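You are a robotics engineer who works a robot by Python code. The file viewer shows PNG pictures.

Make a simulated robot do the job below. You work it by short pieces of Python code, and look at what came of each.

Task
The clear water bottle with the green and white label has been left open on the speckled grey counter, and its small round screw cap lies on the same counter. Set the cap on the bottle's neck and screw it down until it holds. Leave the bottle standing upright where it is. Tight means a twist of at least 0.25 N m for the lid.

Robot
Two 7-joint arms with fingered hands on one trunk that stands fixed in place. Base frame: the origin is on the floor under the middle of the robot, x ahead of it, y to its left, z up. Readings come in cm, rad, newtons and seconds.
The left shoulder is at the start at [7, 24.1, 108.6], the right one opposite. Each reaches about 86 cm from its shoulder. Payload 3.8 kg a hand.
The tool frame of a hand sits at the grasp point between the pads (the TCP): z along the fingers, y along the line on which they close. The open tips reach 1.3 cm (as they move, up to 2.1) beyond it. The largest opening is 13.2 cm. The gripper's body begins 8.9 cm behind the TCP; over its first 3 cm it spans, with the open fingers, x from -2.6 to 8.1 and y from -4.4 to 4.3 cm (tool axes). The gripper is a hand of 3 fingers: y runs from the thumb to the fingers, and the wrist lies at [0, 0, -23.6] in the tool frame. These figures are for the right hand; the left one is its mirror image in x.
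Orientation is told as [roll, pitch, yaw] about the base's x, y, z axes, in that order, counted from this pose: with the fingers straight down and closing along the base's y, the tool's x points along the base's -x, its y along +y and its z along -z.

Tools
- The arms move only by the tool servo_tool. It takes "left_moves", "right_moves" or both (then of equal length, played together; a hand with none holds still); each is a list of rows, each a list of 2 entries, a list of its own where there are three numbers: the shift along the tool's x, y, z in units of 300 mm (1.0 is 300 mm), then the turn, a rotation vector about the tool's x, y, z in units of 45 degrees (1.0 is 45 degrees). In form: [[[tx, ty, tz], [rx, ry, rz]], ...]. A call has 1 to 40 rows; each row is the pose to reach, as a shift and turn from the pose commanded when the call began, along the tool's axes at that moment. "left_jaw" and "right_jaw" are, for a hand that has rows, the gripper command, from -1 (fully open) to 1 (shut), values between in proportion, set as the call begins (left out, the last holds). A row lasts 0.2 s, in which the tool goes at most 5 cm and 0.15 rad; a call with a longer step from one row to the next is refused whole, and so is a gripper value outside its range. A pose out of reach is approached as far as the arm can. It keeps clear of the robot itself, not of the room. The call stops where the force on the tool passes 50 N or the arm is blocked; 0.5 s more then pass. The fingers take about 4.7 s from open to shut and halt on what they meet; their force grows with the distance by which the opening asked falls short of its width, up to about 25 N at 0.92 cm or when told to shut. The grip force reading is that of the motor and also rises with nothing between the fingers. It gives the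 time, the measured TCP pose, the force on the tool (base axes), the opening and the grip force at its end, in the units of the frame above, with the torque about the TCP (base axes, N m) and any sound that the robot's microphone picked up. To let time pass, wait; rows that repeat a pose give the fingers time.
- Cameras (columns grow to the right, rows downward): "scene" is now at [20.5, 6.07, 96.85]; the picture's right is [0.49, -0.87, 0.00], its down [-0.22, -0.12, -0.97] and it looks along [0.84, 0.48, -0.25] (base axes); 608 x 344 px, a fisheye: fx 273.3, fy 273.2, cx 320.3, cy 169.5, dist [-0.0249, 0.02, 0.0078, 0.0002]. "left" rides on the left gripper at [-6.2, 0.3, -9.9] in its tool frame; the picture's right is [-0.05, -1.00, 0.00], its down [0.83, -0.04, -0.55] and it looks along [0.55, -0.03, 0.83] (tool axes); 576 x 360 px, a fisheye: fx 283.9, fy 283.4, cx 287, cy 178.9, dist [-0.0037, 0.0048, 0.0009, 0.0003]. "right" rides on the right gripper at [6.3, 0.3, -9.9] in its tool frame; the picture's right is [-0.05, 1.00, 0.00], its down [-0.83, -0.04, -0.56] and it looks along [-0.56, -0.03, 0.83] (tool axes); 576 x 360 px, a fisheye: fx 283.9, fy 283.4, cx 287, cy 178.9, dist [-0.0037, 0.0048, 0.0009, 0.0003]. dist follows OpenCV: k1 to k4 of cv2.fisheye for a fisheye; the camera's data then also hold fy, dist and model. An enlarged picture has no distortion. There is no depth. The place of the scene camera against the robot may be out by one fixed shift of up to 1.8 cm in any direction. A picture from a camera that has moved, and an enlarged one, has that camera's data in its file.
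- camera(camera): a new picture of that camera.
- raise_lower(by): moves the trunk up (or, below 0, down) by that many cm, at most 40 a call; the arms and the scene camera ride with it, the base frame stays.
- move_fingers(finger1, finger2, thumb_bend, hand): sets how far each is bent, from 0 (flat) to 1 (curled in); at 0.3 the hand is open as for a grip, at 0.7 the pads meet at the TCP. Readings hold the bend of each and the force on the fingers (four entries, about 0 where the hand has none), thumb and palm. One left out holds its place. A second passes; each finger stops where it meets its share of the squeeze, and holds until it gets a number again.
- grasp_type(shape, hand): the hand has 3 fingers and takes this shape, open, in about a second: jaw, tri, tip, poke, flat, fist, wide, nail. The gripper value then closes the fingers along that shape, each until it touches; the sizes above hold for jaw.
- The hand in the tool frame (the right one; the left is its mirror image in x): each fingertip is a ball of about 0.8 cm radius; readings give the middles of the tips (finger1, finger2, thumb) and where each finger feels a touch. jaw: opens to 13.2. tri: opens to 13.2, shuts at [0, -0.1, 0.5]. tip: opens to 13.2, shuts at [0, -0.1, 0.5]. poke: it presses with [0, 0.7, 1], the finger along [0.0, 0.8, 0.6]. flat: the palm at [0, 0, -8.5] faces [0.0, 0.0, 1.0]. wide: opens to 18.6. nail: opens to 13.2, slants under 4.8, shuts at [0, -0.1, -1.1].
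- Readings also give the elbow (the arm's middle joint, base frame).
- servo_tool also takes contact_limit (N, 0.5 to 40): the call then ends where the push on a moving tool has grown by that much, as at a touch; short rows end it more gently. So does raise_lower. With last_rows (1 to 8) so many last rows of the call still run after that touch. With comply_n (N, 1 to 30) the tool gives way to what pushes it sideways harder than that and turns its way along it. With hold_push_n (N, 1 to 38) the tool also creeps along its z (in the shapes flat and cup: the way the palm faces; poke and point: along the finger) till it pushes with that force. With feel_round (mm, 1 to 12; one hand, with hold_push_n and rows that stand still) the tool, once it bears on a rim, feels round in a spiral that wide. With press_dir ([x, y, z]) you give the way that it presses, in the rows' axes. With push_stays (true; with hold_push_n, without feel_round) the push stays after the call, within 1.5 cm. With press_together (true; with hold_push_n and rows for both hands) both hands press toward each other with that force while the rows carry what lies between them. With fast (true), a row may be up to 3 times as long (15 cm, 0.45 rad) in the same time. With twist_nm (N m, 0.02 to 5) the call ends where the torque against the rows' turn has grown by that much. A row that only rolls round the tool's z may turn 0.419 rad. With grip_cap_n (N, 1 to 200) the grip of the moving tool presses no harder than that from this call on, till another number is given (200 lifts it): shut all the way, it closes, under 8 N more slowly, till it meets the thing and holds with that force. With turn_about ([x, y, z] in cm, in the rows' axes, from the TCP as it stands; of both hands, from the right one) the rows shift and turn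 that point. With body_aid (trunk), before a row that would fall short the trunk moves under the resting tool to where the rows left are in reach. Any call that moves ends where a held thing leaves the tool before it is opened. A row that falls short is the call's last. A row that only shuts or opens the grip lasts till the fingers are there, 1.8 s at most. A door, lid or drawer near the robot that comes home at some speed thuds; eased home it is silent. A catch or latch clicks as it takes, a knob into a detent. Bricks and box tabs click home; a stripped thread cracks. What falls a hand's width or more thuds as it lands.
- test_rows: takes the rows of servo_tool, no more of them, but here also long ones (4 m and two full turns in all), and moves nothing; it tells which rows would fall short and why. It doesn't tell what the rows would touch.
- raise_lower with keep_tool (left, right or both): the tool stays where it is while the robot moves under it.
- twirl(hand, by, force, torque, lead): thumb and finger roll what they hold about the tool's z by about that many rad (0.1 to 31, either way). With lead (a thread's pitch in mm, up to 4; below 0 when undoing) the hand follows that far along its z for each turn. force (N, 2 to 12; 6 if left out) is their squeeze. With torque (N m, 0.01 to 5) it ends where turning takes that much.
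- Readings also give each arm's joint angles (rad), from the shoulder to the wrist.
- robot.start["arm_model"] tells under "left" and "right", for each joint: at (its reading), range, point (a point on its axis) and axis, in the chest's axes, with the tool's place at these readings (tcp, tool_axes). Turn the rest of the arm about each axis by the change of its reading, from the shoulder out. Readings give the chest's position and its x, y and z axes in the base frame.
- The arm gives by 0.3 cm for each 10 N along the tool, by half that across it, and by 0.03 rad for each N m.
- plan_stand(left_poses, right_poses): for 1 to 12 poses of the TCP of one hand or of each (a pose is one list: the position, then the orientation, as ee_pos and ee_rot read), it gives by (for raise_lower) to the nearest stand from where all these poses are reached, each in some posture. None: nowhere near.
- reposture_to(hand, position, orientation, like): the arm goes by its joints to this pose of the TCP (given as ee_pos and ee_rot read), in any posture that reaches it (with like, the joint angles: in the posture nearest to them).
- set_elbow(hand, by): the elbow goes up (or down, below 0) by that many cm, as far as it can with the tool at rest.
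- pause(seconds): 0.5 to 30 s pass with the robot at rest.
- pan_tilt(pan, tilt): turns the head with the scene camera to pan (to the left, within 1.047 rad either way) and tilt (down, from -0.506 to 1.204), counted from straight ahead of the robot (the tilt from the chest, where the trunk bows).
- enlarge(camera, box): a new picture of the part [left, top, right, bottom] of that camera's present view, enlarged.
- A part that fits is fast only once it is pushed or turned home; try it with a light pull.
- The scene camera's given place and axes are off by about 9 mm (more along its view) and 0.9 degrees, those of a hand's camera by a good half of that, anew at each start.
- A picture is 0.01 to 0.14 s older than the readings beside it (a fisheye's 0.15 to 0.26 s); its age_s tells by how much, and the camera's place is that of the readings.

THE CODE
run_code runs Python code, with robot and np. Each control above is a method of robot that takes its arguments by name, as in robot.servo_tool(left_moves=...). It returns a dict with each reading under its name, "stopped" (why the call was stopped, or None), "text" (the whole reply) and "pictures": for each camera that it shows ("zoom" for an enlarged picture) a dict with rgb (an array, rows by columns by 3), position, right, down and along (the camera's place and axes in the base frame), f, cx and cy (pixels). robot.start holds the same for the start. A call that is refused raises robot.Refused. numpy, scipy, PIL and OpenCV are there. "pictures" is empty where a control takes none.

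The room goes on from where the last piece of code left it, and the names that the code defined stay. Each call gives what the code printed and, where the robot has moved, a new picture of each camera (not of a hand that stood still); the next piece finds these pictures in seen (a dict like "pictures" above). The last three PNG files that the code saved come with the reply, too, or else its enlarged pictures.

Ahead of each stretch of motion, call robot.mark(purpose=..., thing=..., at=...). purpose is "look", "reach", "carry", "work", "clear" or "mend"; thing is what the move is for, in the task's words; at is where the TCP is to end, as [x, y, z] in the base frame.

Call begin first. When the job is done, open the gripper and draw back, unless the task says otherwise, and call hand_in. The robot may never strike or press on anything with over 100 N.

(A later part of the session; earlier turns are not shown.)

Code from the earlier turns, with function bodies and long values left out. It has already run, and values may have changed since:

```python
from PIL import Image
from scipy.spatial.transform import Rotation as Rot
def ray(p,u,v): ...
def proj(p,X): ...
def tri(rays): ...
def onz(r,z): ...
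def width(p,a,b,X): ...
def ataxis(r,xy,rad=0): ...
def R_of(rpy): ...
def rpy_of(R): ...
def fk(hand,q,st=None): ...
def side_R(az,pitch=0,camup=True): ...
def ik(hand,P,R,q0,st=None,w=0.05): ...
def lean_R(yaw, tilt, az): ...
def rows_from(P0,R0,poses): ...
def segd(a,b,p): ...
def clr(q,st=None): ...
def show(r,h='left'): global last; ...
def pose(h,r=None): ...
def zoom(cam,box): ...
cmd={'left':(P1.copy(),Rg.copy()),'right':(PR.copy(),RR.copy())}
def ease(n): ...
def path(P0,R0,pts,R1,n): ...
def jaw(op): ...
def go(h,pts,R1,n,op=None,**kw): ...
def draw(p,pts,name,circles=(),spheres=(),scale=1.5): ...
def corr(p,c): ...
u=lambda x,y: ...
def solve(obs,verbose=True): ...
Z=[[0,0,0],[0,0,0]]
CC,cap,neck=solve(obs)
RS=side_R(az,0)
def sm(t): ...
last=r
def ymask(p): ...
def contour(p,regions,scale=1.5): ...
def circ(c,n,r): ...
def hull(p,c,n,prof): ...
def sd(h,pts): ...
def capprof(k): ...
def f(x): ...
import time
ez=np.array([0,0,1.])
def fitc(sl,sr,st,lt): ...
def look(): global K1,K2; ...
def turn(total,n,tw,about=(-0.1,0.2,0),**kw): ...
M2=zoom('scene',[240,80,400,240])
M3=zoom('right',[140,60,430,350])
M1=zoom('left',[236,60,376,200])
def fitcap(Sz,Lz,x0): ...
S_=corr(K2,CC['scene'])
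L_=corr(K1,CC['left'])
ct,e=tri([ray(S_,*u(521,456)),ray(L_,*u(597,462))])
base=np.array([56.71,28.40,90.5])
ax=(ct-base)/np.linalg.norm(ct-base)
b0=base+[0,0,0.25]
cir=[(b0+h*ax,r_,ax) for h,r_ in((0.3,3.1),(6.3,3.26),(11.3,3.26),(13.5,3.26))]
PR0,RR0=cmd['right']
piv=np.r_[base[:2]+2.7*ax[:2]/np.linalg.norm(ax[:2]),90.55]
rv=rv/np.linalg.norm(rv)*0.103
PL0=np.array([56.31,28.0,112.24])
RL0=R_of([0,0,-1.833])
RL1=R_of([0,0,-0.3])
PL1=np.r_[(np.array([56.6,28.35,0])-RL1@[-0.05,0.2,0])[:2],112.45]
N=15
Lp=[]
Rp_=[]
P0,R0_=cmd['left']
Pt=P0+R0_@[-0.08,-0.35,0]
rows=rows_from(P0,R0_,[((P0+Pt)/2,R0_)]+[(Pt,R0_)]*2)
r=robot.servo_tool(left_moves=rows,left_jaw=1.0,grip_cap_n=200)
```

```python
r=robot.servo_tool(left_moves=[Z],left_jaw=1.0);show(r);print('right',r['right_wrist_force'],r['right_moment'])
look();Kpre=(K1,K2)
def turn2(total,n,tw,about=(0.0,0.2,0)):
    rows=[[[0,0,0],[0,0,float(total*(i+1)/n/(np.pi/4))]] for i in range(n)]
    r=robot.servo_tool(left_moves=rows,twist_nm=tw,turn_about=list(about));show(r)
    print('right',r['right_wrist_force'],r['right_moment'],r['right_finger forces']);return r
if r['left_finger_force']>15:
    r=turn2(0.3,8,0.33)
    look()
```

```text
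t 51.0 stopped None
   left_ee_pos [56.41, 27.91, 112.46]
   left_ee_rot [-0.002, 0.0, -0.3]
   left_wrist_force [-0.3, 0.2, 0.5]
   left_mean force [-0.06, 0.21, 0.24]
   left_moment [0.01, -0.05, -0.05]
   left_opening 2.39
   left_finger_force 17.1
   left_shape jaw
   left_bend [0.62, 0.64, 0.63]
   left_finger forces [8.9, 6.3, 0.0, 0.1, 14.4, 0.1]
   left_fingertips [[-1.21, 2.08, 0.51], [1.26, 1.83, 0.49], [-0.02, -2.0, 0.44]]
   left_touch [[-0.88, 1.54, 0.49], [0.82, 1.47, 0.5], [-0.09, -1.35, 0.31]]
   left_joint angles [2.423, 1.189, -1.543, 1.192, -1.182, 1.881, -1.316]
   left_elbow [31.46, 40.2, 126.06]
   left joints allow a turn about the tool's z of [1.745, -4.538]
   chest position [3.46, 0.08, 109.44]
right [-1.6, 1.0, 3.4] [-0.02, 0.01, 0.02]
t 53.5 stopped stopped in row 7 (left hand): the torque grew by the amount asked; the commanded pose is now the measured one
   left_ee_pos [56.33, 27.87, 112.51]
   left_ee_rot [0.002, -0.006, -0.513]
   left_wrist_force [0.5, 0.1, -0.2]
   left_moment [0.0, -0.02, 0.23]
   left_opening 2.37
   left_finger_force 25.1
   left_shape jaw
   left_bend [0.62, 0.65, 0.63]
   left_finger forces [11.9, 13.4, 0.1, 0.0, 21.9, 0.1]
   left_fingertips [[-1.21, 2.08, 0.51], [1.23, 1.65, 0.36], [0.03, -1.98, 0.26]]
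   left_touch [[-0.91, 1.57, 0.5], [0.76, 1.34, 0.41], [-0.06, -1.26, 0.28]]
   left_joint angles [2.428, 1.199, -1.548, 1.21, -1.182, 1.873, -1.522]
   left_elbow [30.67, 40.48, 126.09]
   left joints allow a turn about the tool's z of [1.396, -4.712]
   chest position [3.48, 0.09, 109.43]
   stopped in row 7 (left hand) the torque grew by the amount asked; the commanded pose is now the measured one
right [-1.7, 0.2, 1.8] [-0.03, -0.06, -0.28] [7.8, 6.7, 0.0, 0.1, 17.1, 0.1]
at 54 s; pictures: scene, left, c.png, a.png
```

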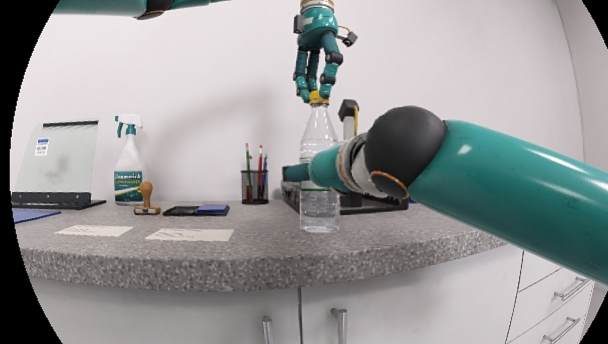

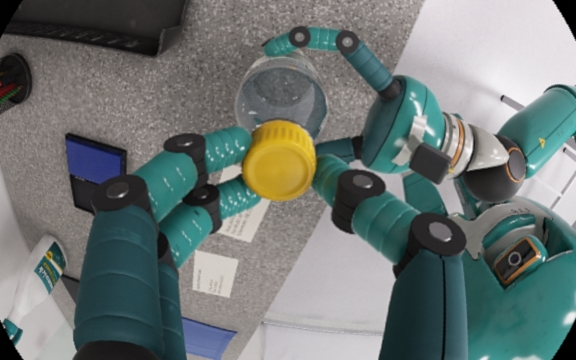

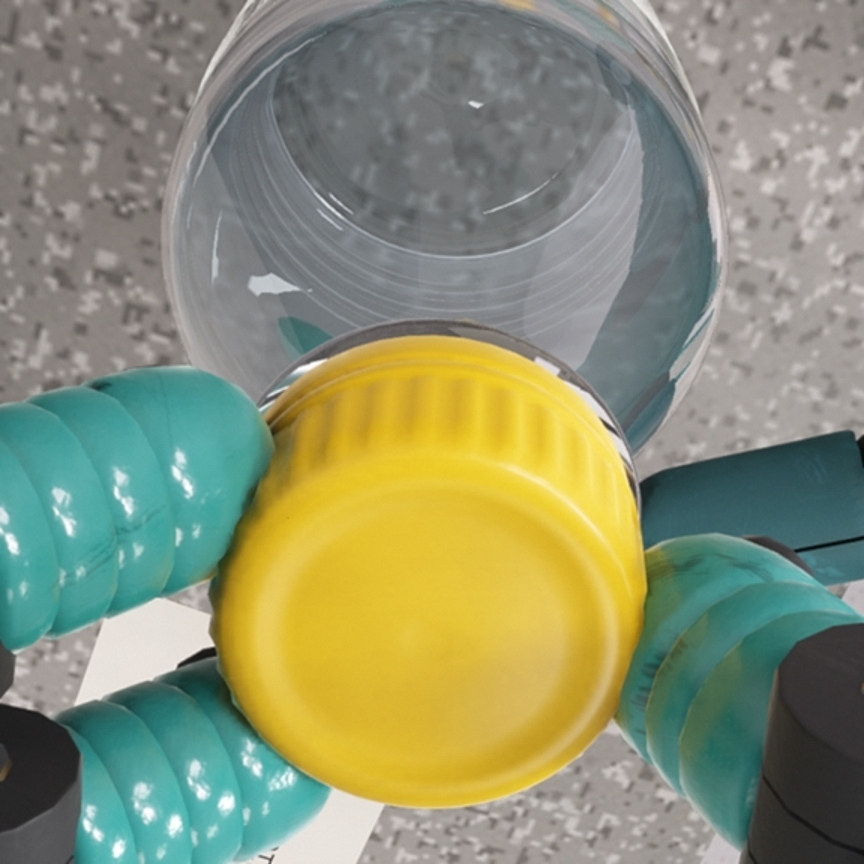

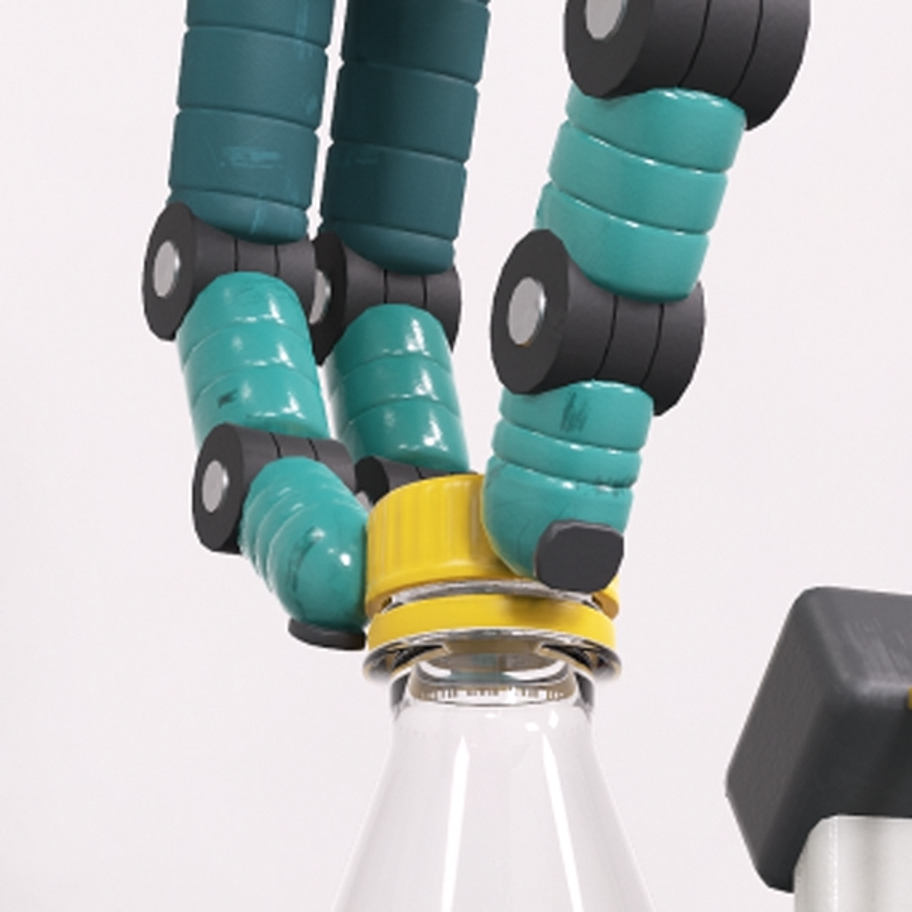

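```python
r=turn2(0.15,6,0.17)
look()
N3=zoom('right',[140,60,430,350]);Image.fromarray(np.hstack([M3['rgb'],N3['rgb']])).save('b.png')
```

```text
t 55.8 stopped None
   left_ee_pos [56.1, 27.97, 112.42]
   left_ee_rot [0.001, -0.004, -0.663]
   left_wrist_force [0.2, 1.3, 0.1]
   left_moment [0.02, -0.07, 0.15]
   left_opening 2.29
   left_finger_force 24.7
   left_shape jaw
   left_bend [0.62, 0.67, 0.63]
   left_finger forces [14.7, 8.8, 0.0, 0.0, 19.5, 0.1]
   left_fingertips [[-1.21, 2.08, 0.51], [1.21, 1.41, 0.41], [0.03, -1.98, 0.26]]
   left_touch [[-1.06, 1.74, 0.51], [0.65, 1.07, 0.35], [-0.17, -1.3, 0.28]]
   left_joint angles [2.416, 1.199, -1.527, 1.211, -1.189, 1.881, -1.67]
   left_elbow [31.09, 40.92, 125.79]
   left joints allow a turn about the tool's z of [1.222, -4.887]
   chest position [3.48, 0.08, 109.43]
right [0.2, -0.4, 1.0] [0.03, 0.06, -0.12] [8.9, 7.1, 0.0, 0.0, 15.7, 0.0]
at 56 s; pictures: scene, left, c.png, a.png, b.png
```

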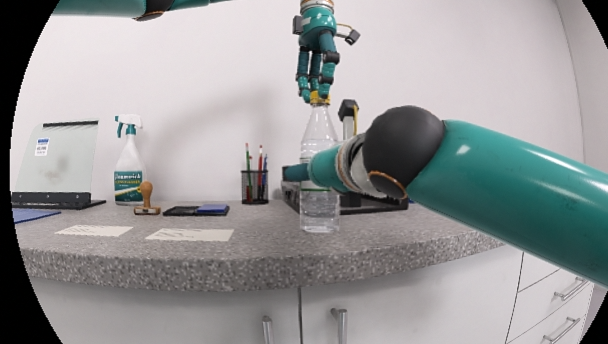

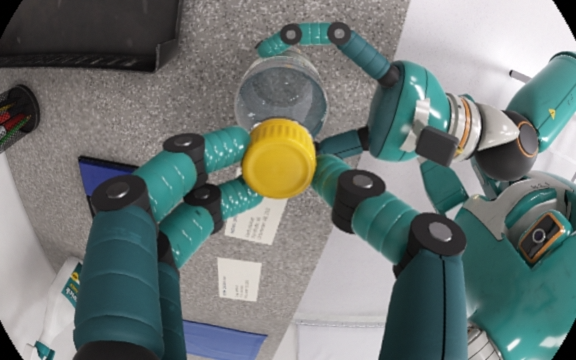

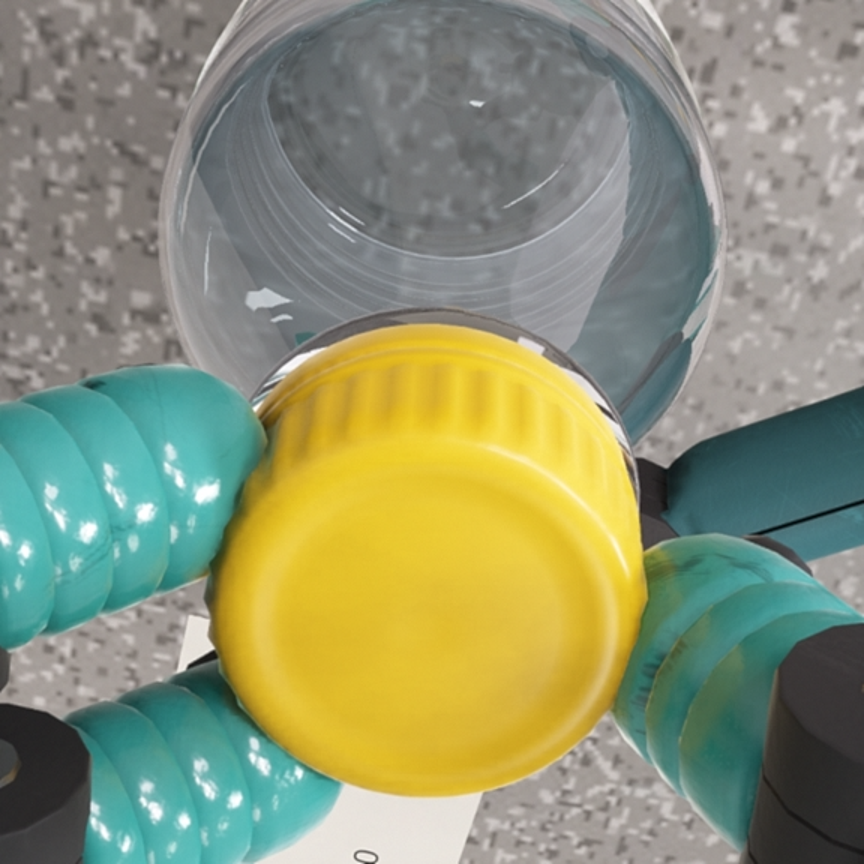

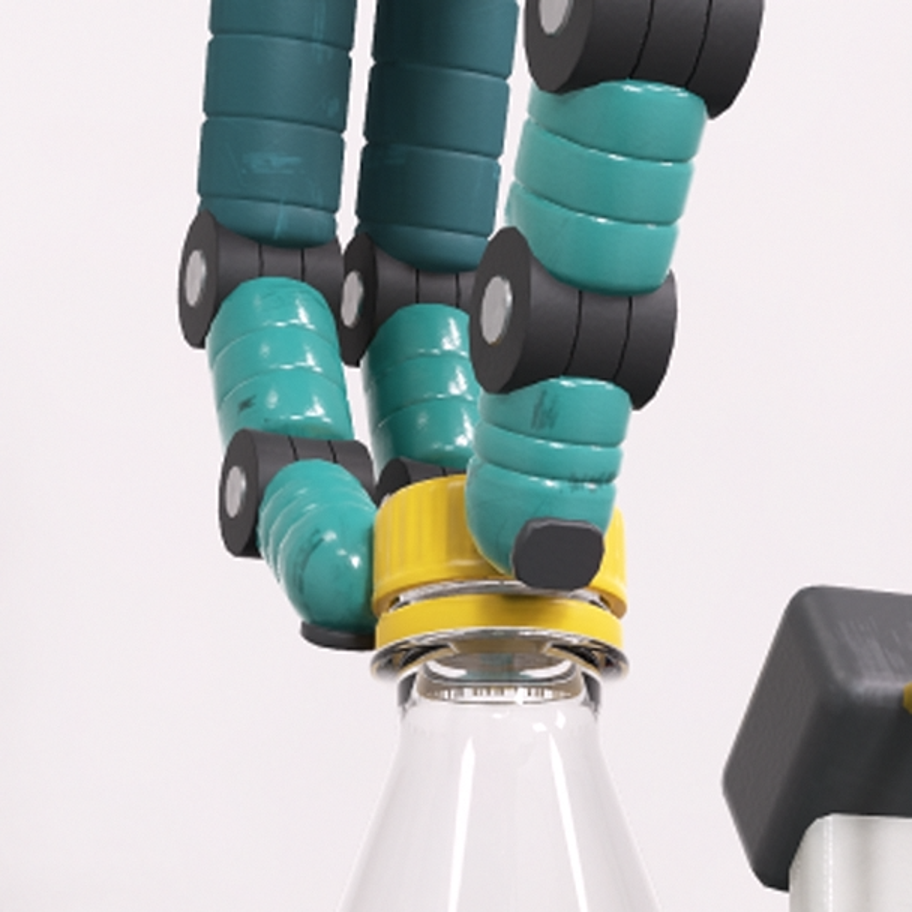

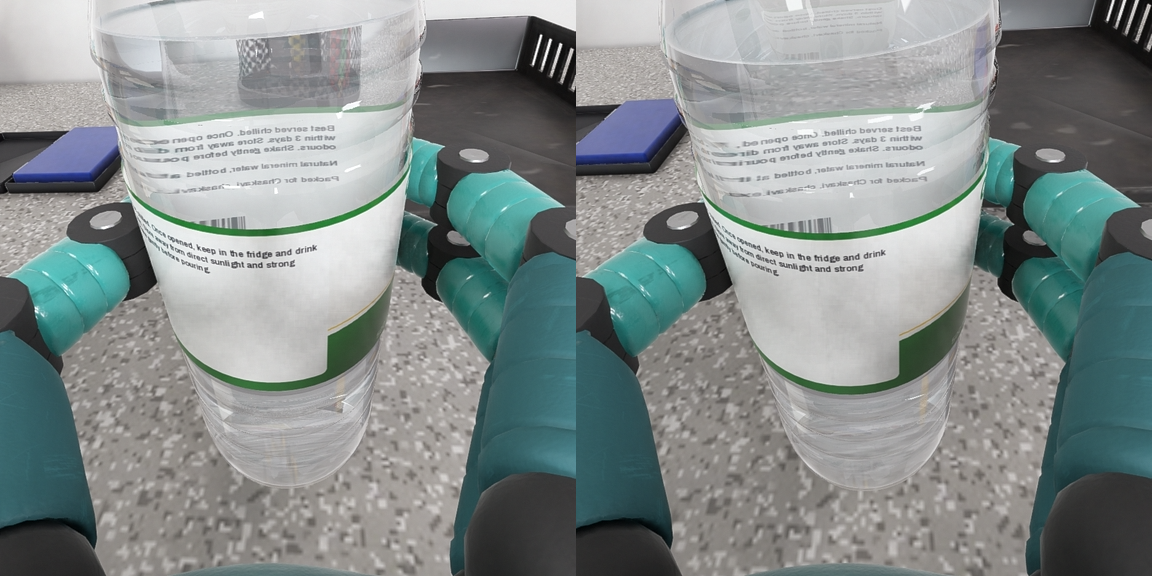

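```python
P0=np.array([56.25,27.92,112.46]);R0_=R_of([0,0,-0.663])
capw=P0+R0_@[-0.35,0.2,0]
R1=R_of([0,0,-0.45]);P1=capw-R1@[0.3,0.2,0];P1[2]=112.46
robot.mark(purpose='work',thing='screw cap',at=[float(x) for x in P1])
ps=[(P0,R0_)]*2+path(P0,R0_,[P1],R1,3)
r=robot.servo_tool(left_moves=rows_from(P0,R0_,ps),left_jaw=jaw(4.0));show(r);print('right',r['right_wrist_force'],r['right_moment'])
cmd['left']=(P1,R1)
look()
```

```text
t 58.0 stopped None
   left_ee_pos [56.78, 27.57, 112.42]
   left_ee_rot [-0.001, -0.001, -0.458]
   left_wrist_force [-0.1, -0.6, -0.5]
   left_moment [-0.01, 0.01, -0.01]
   left_opening 4.07
   left_finger_force 0.1
   left_shape jaw
   left_bend [0.58, 0.58, 0.58]
   left_finger forces [0.1, 0.0, 0.0, 0.0, 0.0, 0.2]
   left_fingertips [[-1.19, 2.83, 0.51], [1.2, 2.75, 0.56], [-0.01, -2.74, 0.5]]
   left_joint angles [2.419, 1.175, -1.538, 1.173, -1.187, 1.88, -1.477]
   left_elbow [31.35, 39.98, 126.03]
   left joints allow a turn about the tool's z of [1.571, -4.712]
   chest position [3.48, 0.08, 109.43]
right [-0.8, 0.8, 0.0] [-0.01, 0.02, -0.03]
at 58 s; pictures: scene, left, c.png, a.png
```

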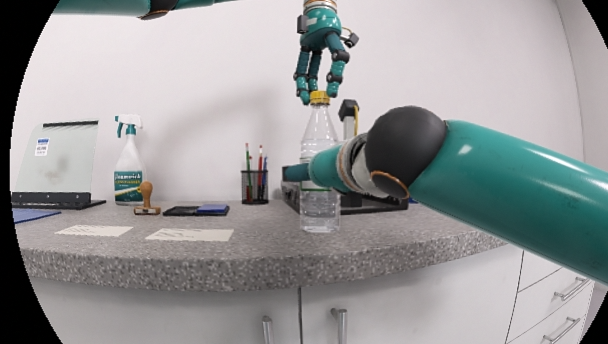

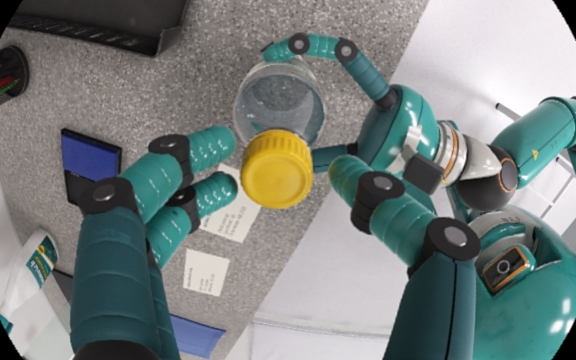

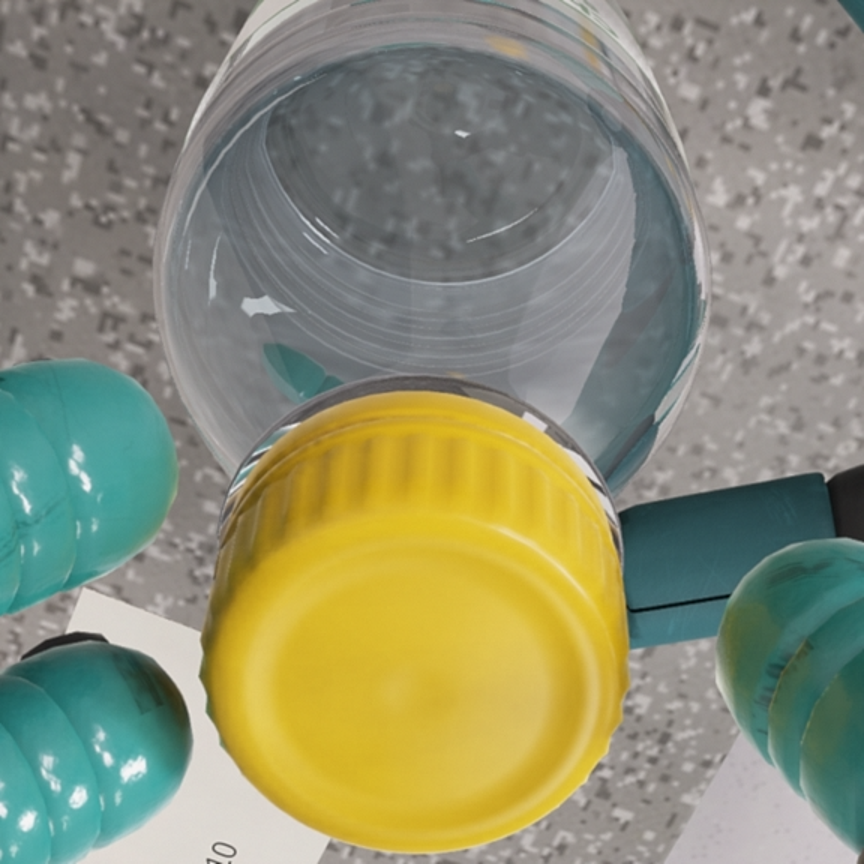

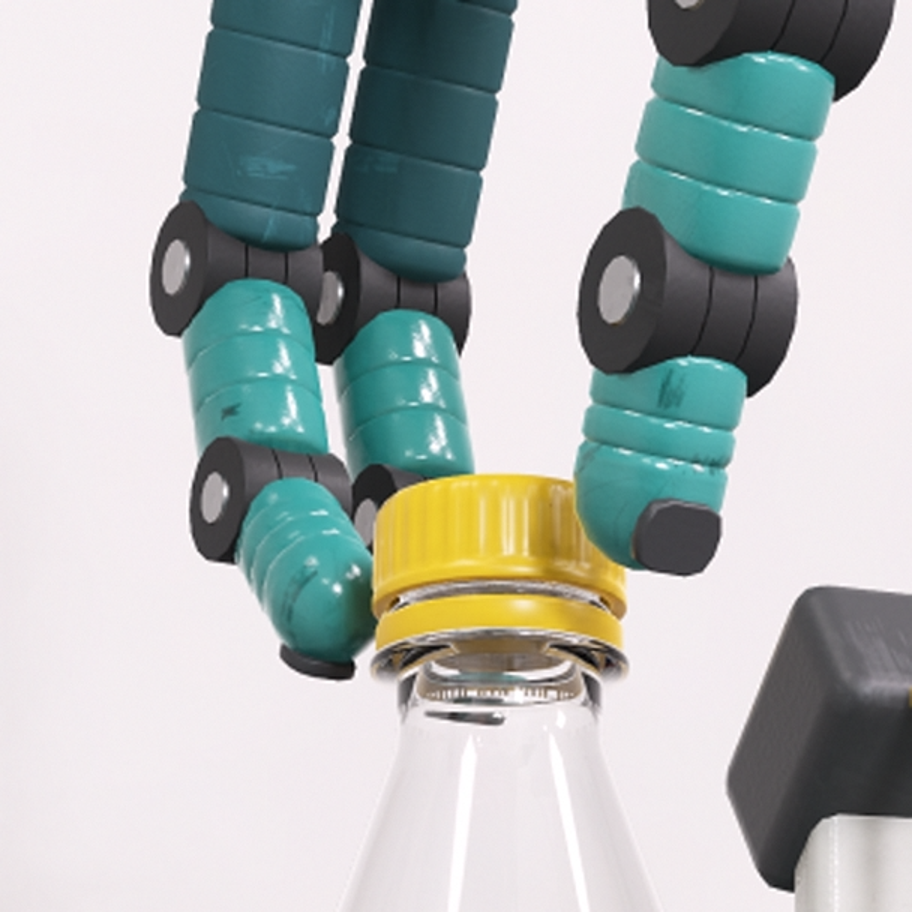

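```python
P0,R0_=cmd['left'];Pt=P0+R0_@[-0.04,0.1,0]
r=robot.servo_tool(left_moves=rows_from(P0,R0_,[(Pt,R0_)]*7),left_jaw=1.0);show(r);print('right',r['right_wrist_force'],r['right_moment'])
look();Kpre=(K1,K2)
if r['left_finger_force']>15 and r['left_opening']>2.0:
    r=turn2(0.28,5,0.45,about=(0.15,0.2,0))
    look()
    Image.fromarray(np.hstack([Kpre[0]['rgb'],K1['rgb']])).save('b.png')
```

```text
t 59.5 stopped None
   left_ee_pos [56.75, 27.68, 112.39]
   left_ee_rot [0.0, -0.003, -0.459]
   left_wrist_force [0.7, -0.7, -0.1]
   left_mean force [0.13, 0.11, 0.14]
   left_moment [0.01, 0.0, -0.02]
   left_opening 2.34
   left_finger_force 24.9
   left_shape jaw
   left_bend [0.65, 0.63, 0.62]
   left_finger forces [11.4, 13.1, 0.0, 0.0, 23.6, 0.0]
   left_fingertips [[-1.22, 1.8, 0.49], [1.29, 1.92, 0.48], [-0.04, -2.0, 0.3]]
   left_touch [[-0.82, 1.21, 0.49], [1.03, 1.56, 0.44], [-0.07, -1.45, 0.32]]
   left_joint angles [2.417, 1.176, -1.538, 1.173, -1.189, 1.88, -1.482]
   left_elbow [31.39, 40.06, 125.95]
   left joints allow a turn about the tool's z of [1.571, -4.712]
   chest position [3.49, 0.08, 109.43]
right [-0.8, -0.7, 0.7] [-0.03, -0.05, 0.0]
t 61.4 stopped None
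   left_ee_pos [56.76, 27.6, 112.53]
   left_ee_rot [-0.001, -0.003, -0.737]
   left_wrist_force [-0.4, -1.1, 0.6]
   left_moment [-0.09, 0.09, 0.08]
   left_opening 2.34
   left_finger_force 25.2
   left_shape jaw
   left_bend [0.65, 0.63, 0.62]
   left_finger forces [11.7, 16.3, 0.0, 0.1, 24.8, 0.1]
   left_fingertips [[-1.22, 1.8, 0.49], [1.21, 1.87, 0.48], [-0.04, -2.0, 0.3]]
   left_touch [[-0.85, 1.35, 0.45], [0.87, 1.46, 0.52], [-0.03, -1.35, 0.32]]
   left_joint angles [2.398, 1.176, -1.499, 1.178, -1.206, 1.894, -1.747]
   left_elbow [31.71, 40.1, 125.35]
   left joints allow a turn about the tool's z of [1.222, -4.887]
   chest position [3.52, 0.08, 109.43]
right [1.6, 2.3, -0.3] [-0.02, -0.01, -0.11] [6.8, 7.1, 0.1, 0.0, 15.5, 0.1]
at 61 s; pictures: scene, right, left, c.png, a.png, b.png
```

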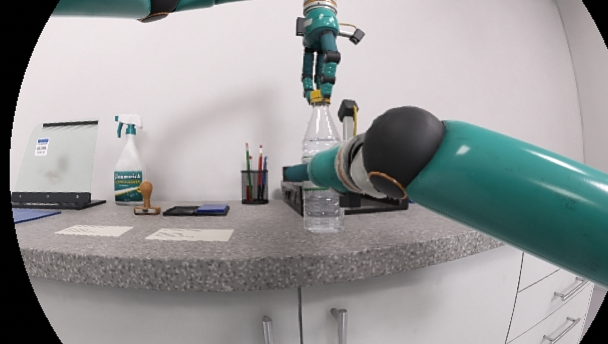

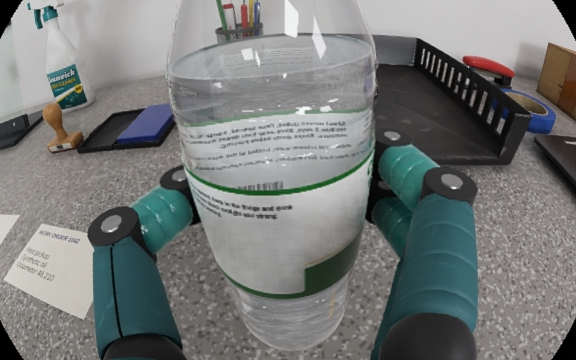

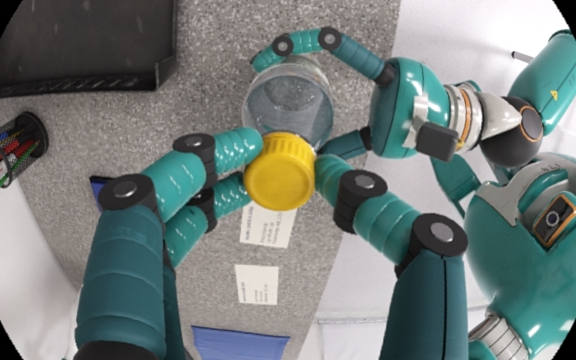

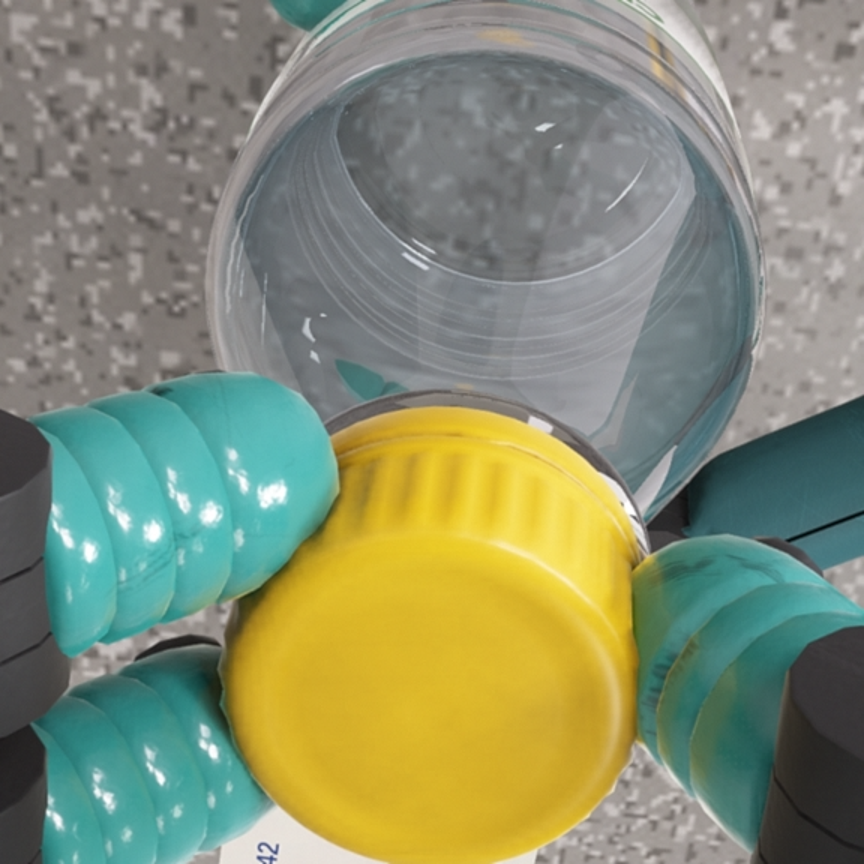

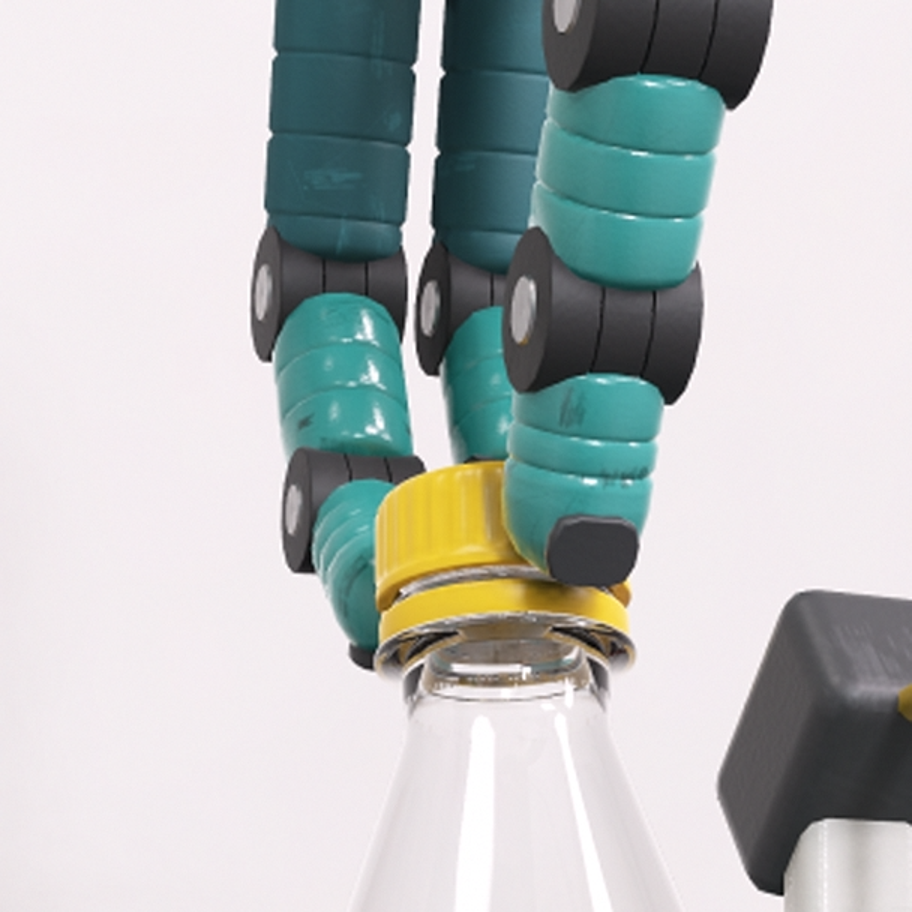

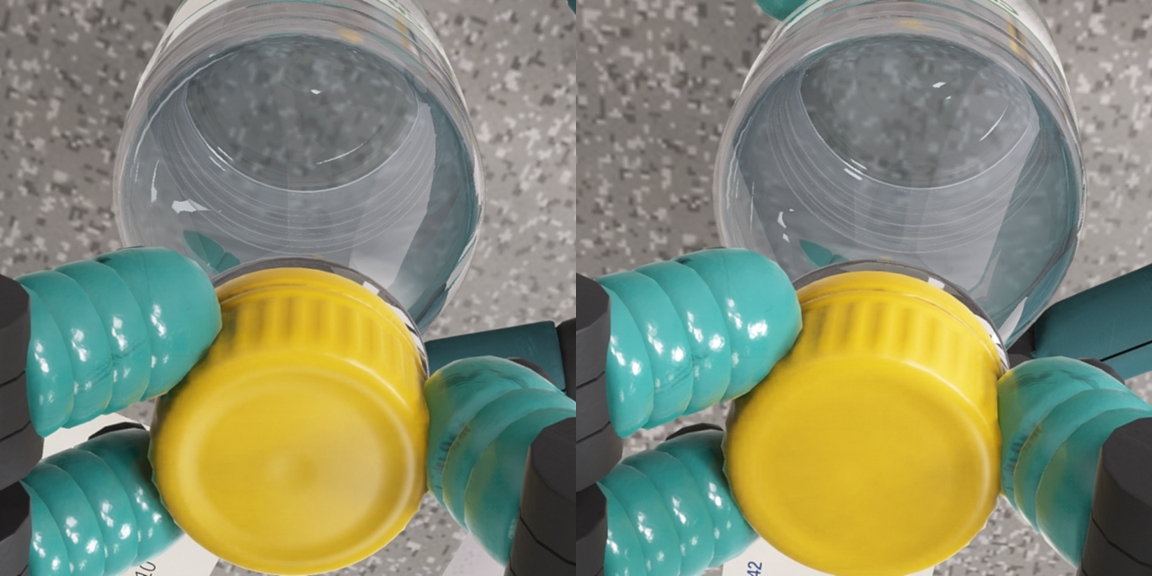

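```python
O2=zoom('scene',[240,80,400,240]);O3=zoom('right',[140,60,430,350]);O1=zoom('left',[220,20,360,160])
Image.fromarray(np.hstack([M2['rgb'],O2['rgb']])).save('a.png')
PL,RL=pose('left');ct=PL+RL@[0.25,0.2,0.0];print(ct)
base2=np.array([56.1,27.0,90.5]);ax=(ct-base2)/np.linalg.norm(ct-base2);print(ax)
cir=[(base2+h*ax,r_,ax) for h,r_ in((0.5,3.1),(6.4,3.26),(11.4,3.26))]
PR_,RR_=pose('right');tipsR=PR_+np.array(last['right_fingertips'])@RR_.T
draw(corr(O2,CC['scene']),[ct],'b.png',circles=cir);draw(corr(O1,CC['left']),[ct],'c.png',circles=cir,spheres=[(t,.8) for t in tipsR])
print(PR_,RR_,last['right_touch'],last['right_fingertips'])
```

```text
[ 56.709  27.916 112.529]
[0.028 0.042 0.999]
[57.33 28.69 99.33] [[ 0.071  0.743  0.666]
 [ 0.064 -0.67   0.74 ]
 [ 0.995 -0.01  -0.095]] [[1.14, 2.38, 0.1], [-1.17, 2.48, 0.1], [-0.04, -2.63, -0.7]] [[1.19, 2.8, 0.4], [-1.2, 2.88, 0.48], [0.06, -3.02, 0.37]]
at 61 s; pictures: a.png, b.png, c.png
```

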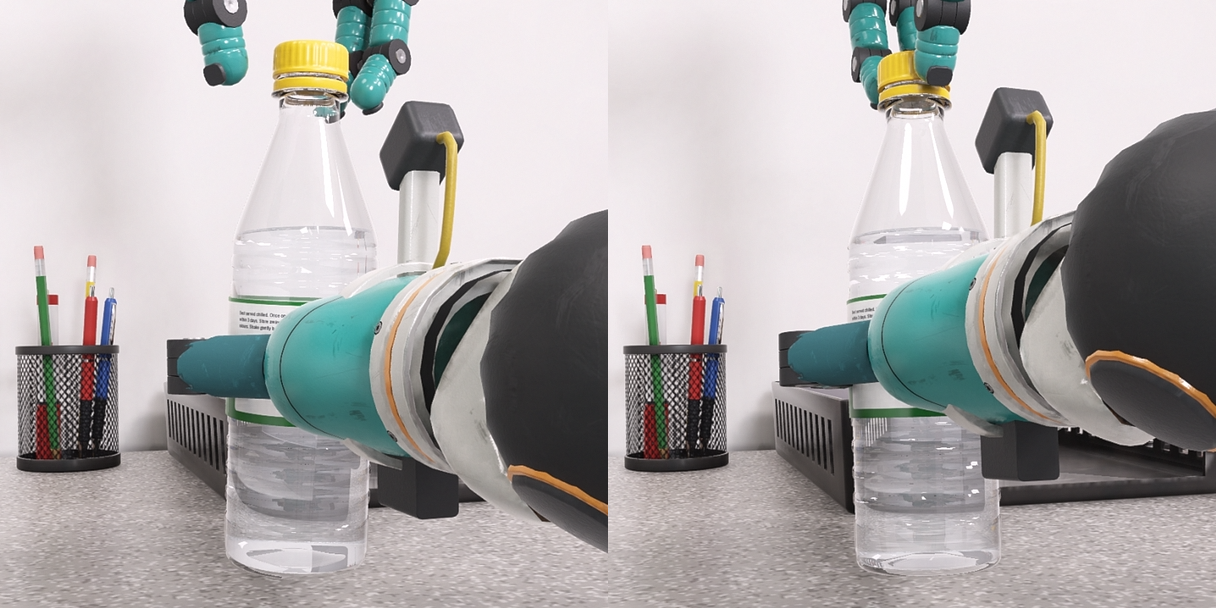

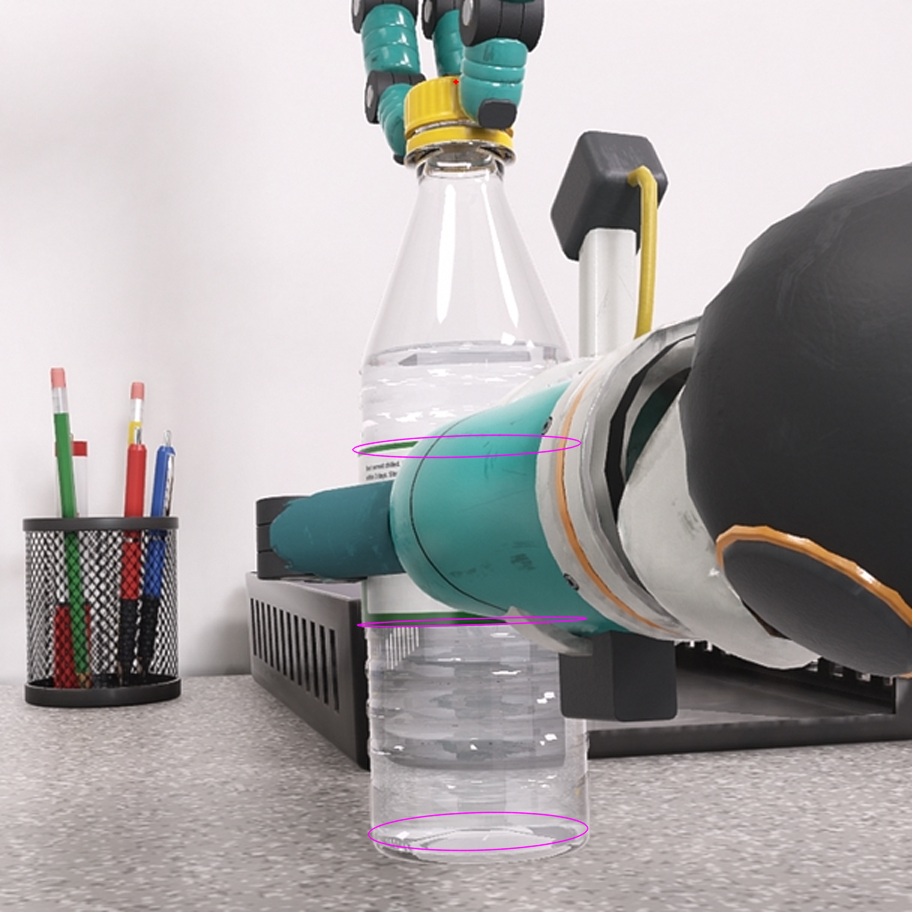

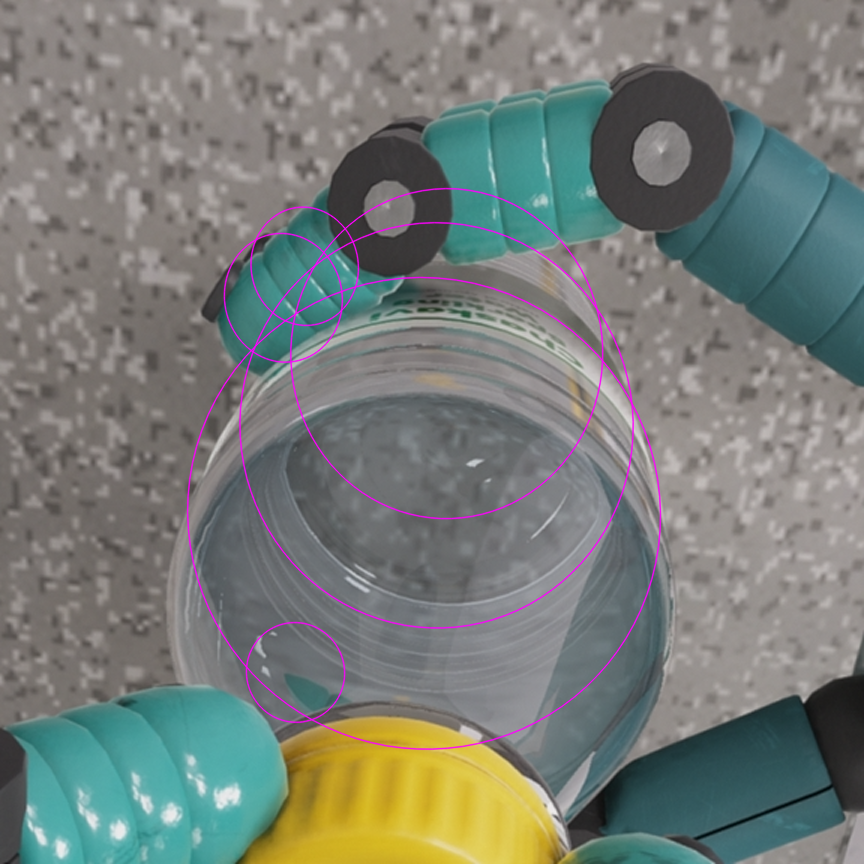

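```python
PL0=np.array([56.75,27.62,112.46]);RL0=R_of([0,0,-0.737])
PR0,RR0=cmd['right'];B=np.array([56.1,27.07,99.4])
PR1=B-0.55*RS[:,2]+0.03*RS[:,1];PL1=PL0+[-0.6,-0.85,-0.12]
N=10;Lp=[];Rp_=[];rv=Rot.from_matrix(RR0.T@RS).as_rotvec()
for i in range(1,N+1):
    a=sm((i-3)/6);Rp_.append((PR0+(PR1-PR0)*a,RR0@Rot.from_rotvec(rv*a).as_matrix()));Lp.append((PL0+(PL1-PL0)*a,RL0))
robot.mark(purpose='mend',thing='water bottle',at=[float(x) for x in PR1])
r=robot.servo_tool(left_moves=rows_from(PL0,RL0,Lp),right_moves=rows_from(PR0,RR0,Rp_),right_jaw=jaw(7.8));show(r);show(r,'right')
cmd['left']=Lp[-1];cmd['right']=Rp_[-1]
O2=zoom('scene',[240,80,400,240]);O3=zoom('right',[120,40,450,300]);O1=zoom('left',[220,20,360,160])
cir=[(np.r_[B[:2],90.5+h],r_) for h,r_ in((0.5,3.1),(6.4,3.26),(11.4,3.26),(21.8,1.6))]
PR_,RR_=pose('right');tipsR=PR_+np.array(last['right_fingertips'])@RR_.T
draw(corr(O2,CC['scene']),[],'a.png',circles=cir);draw(corr(O1,CC['left']),[],'c.png',circles=cir,spheres=[(t,.8) for t in tipsR]);draw(corr(O3,CC['right']),[],'b.png',circles=cir[1:3],spheres=[(t,.8) for t in tipsR])
```

```text
t 64.6 stopped None
   left_ee_pos [56.16, 26.76, 112.3]
   left_ee_rot [0.004, -0.004, -0.74]
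   left_wrist_force [0.3, 1.1, -0.4]
   left_moment [0.07, -0.05, 0.0]
   left_opening 2.36
   left_finger_force 24.9
   left_shape jaw
   left_bend [0.65, 0.63, 0.62]
   left_finger forces [13.0, 16.3, 0.0, 0.0, 23.3, 0.1]
   left_fingertips [[-1.22, 1.8, 0.49], [1.19, 1.98, 0.56], [-0.04, -2.0, 0.3]]
   left_touch [[-0.66, 1.41, 0.55], [0.91, 1.45, 0.54], [0.0, -1.4, 0.28]]
   left_joint angles [2.4, 1.183, -1.492, 1.223, -1.199, 1.887, -1.71]
   left_elbow [31.53, 40.25, 125.35]
   left joints allow a turn about the tool's z of [1.222, -4.887]
   chest position [3.49, 0.09, 109.43]
t 64.6 stopped None
   right_ee_pos [56.16, 26.61, 99.7]
   right_ee_rot [-2.609, 1.565, 1.375]
   right_wrist_force [0.2, 0.0, 0.1]
   right_moment [0.01, -0.02, -0.01]
   right_opening 7.67
   right_finger_force 0.0
   right_shape jaw
   right_bend [0.47, 0.47, 0.47]
   right_finger forces [0.0, 0.0, 0.0, 0.0, 0.0, 0.0]
   right_fingertips [[1.15, 4.55, 0.5], [-1.16, 4.65, 0.49], [-0.03, -4.83, 0.45]]
   right_joint angles [1.356, 0.152, -0.873, 1.618, -0.182, -0.668, 2.494]
   right_elbow [33.25, -18.36, 89.99]
   right joints allow a turn about the tool's z of [1.571, -6.283]
   chest position [3.49, 0.09, 109.43]
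at 65 s; pictures: scene, right, left, a.png, c.png, b.png
```

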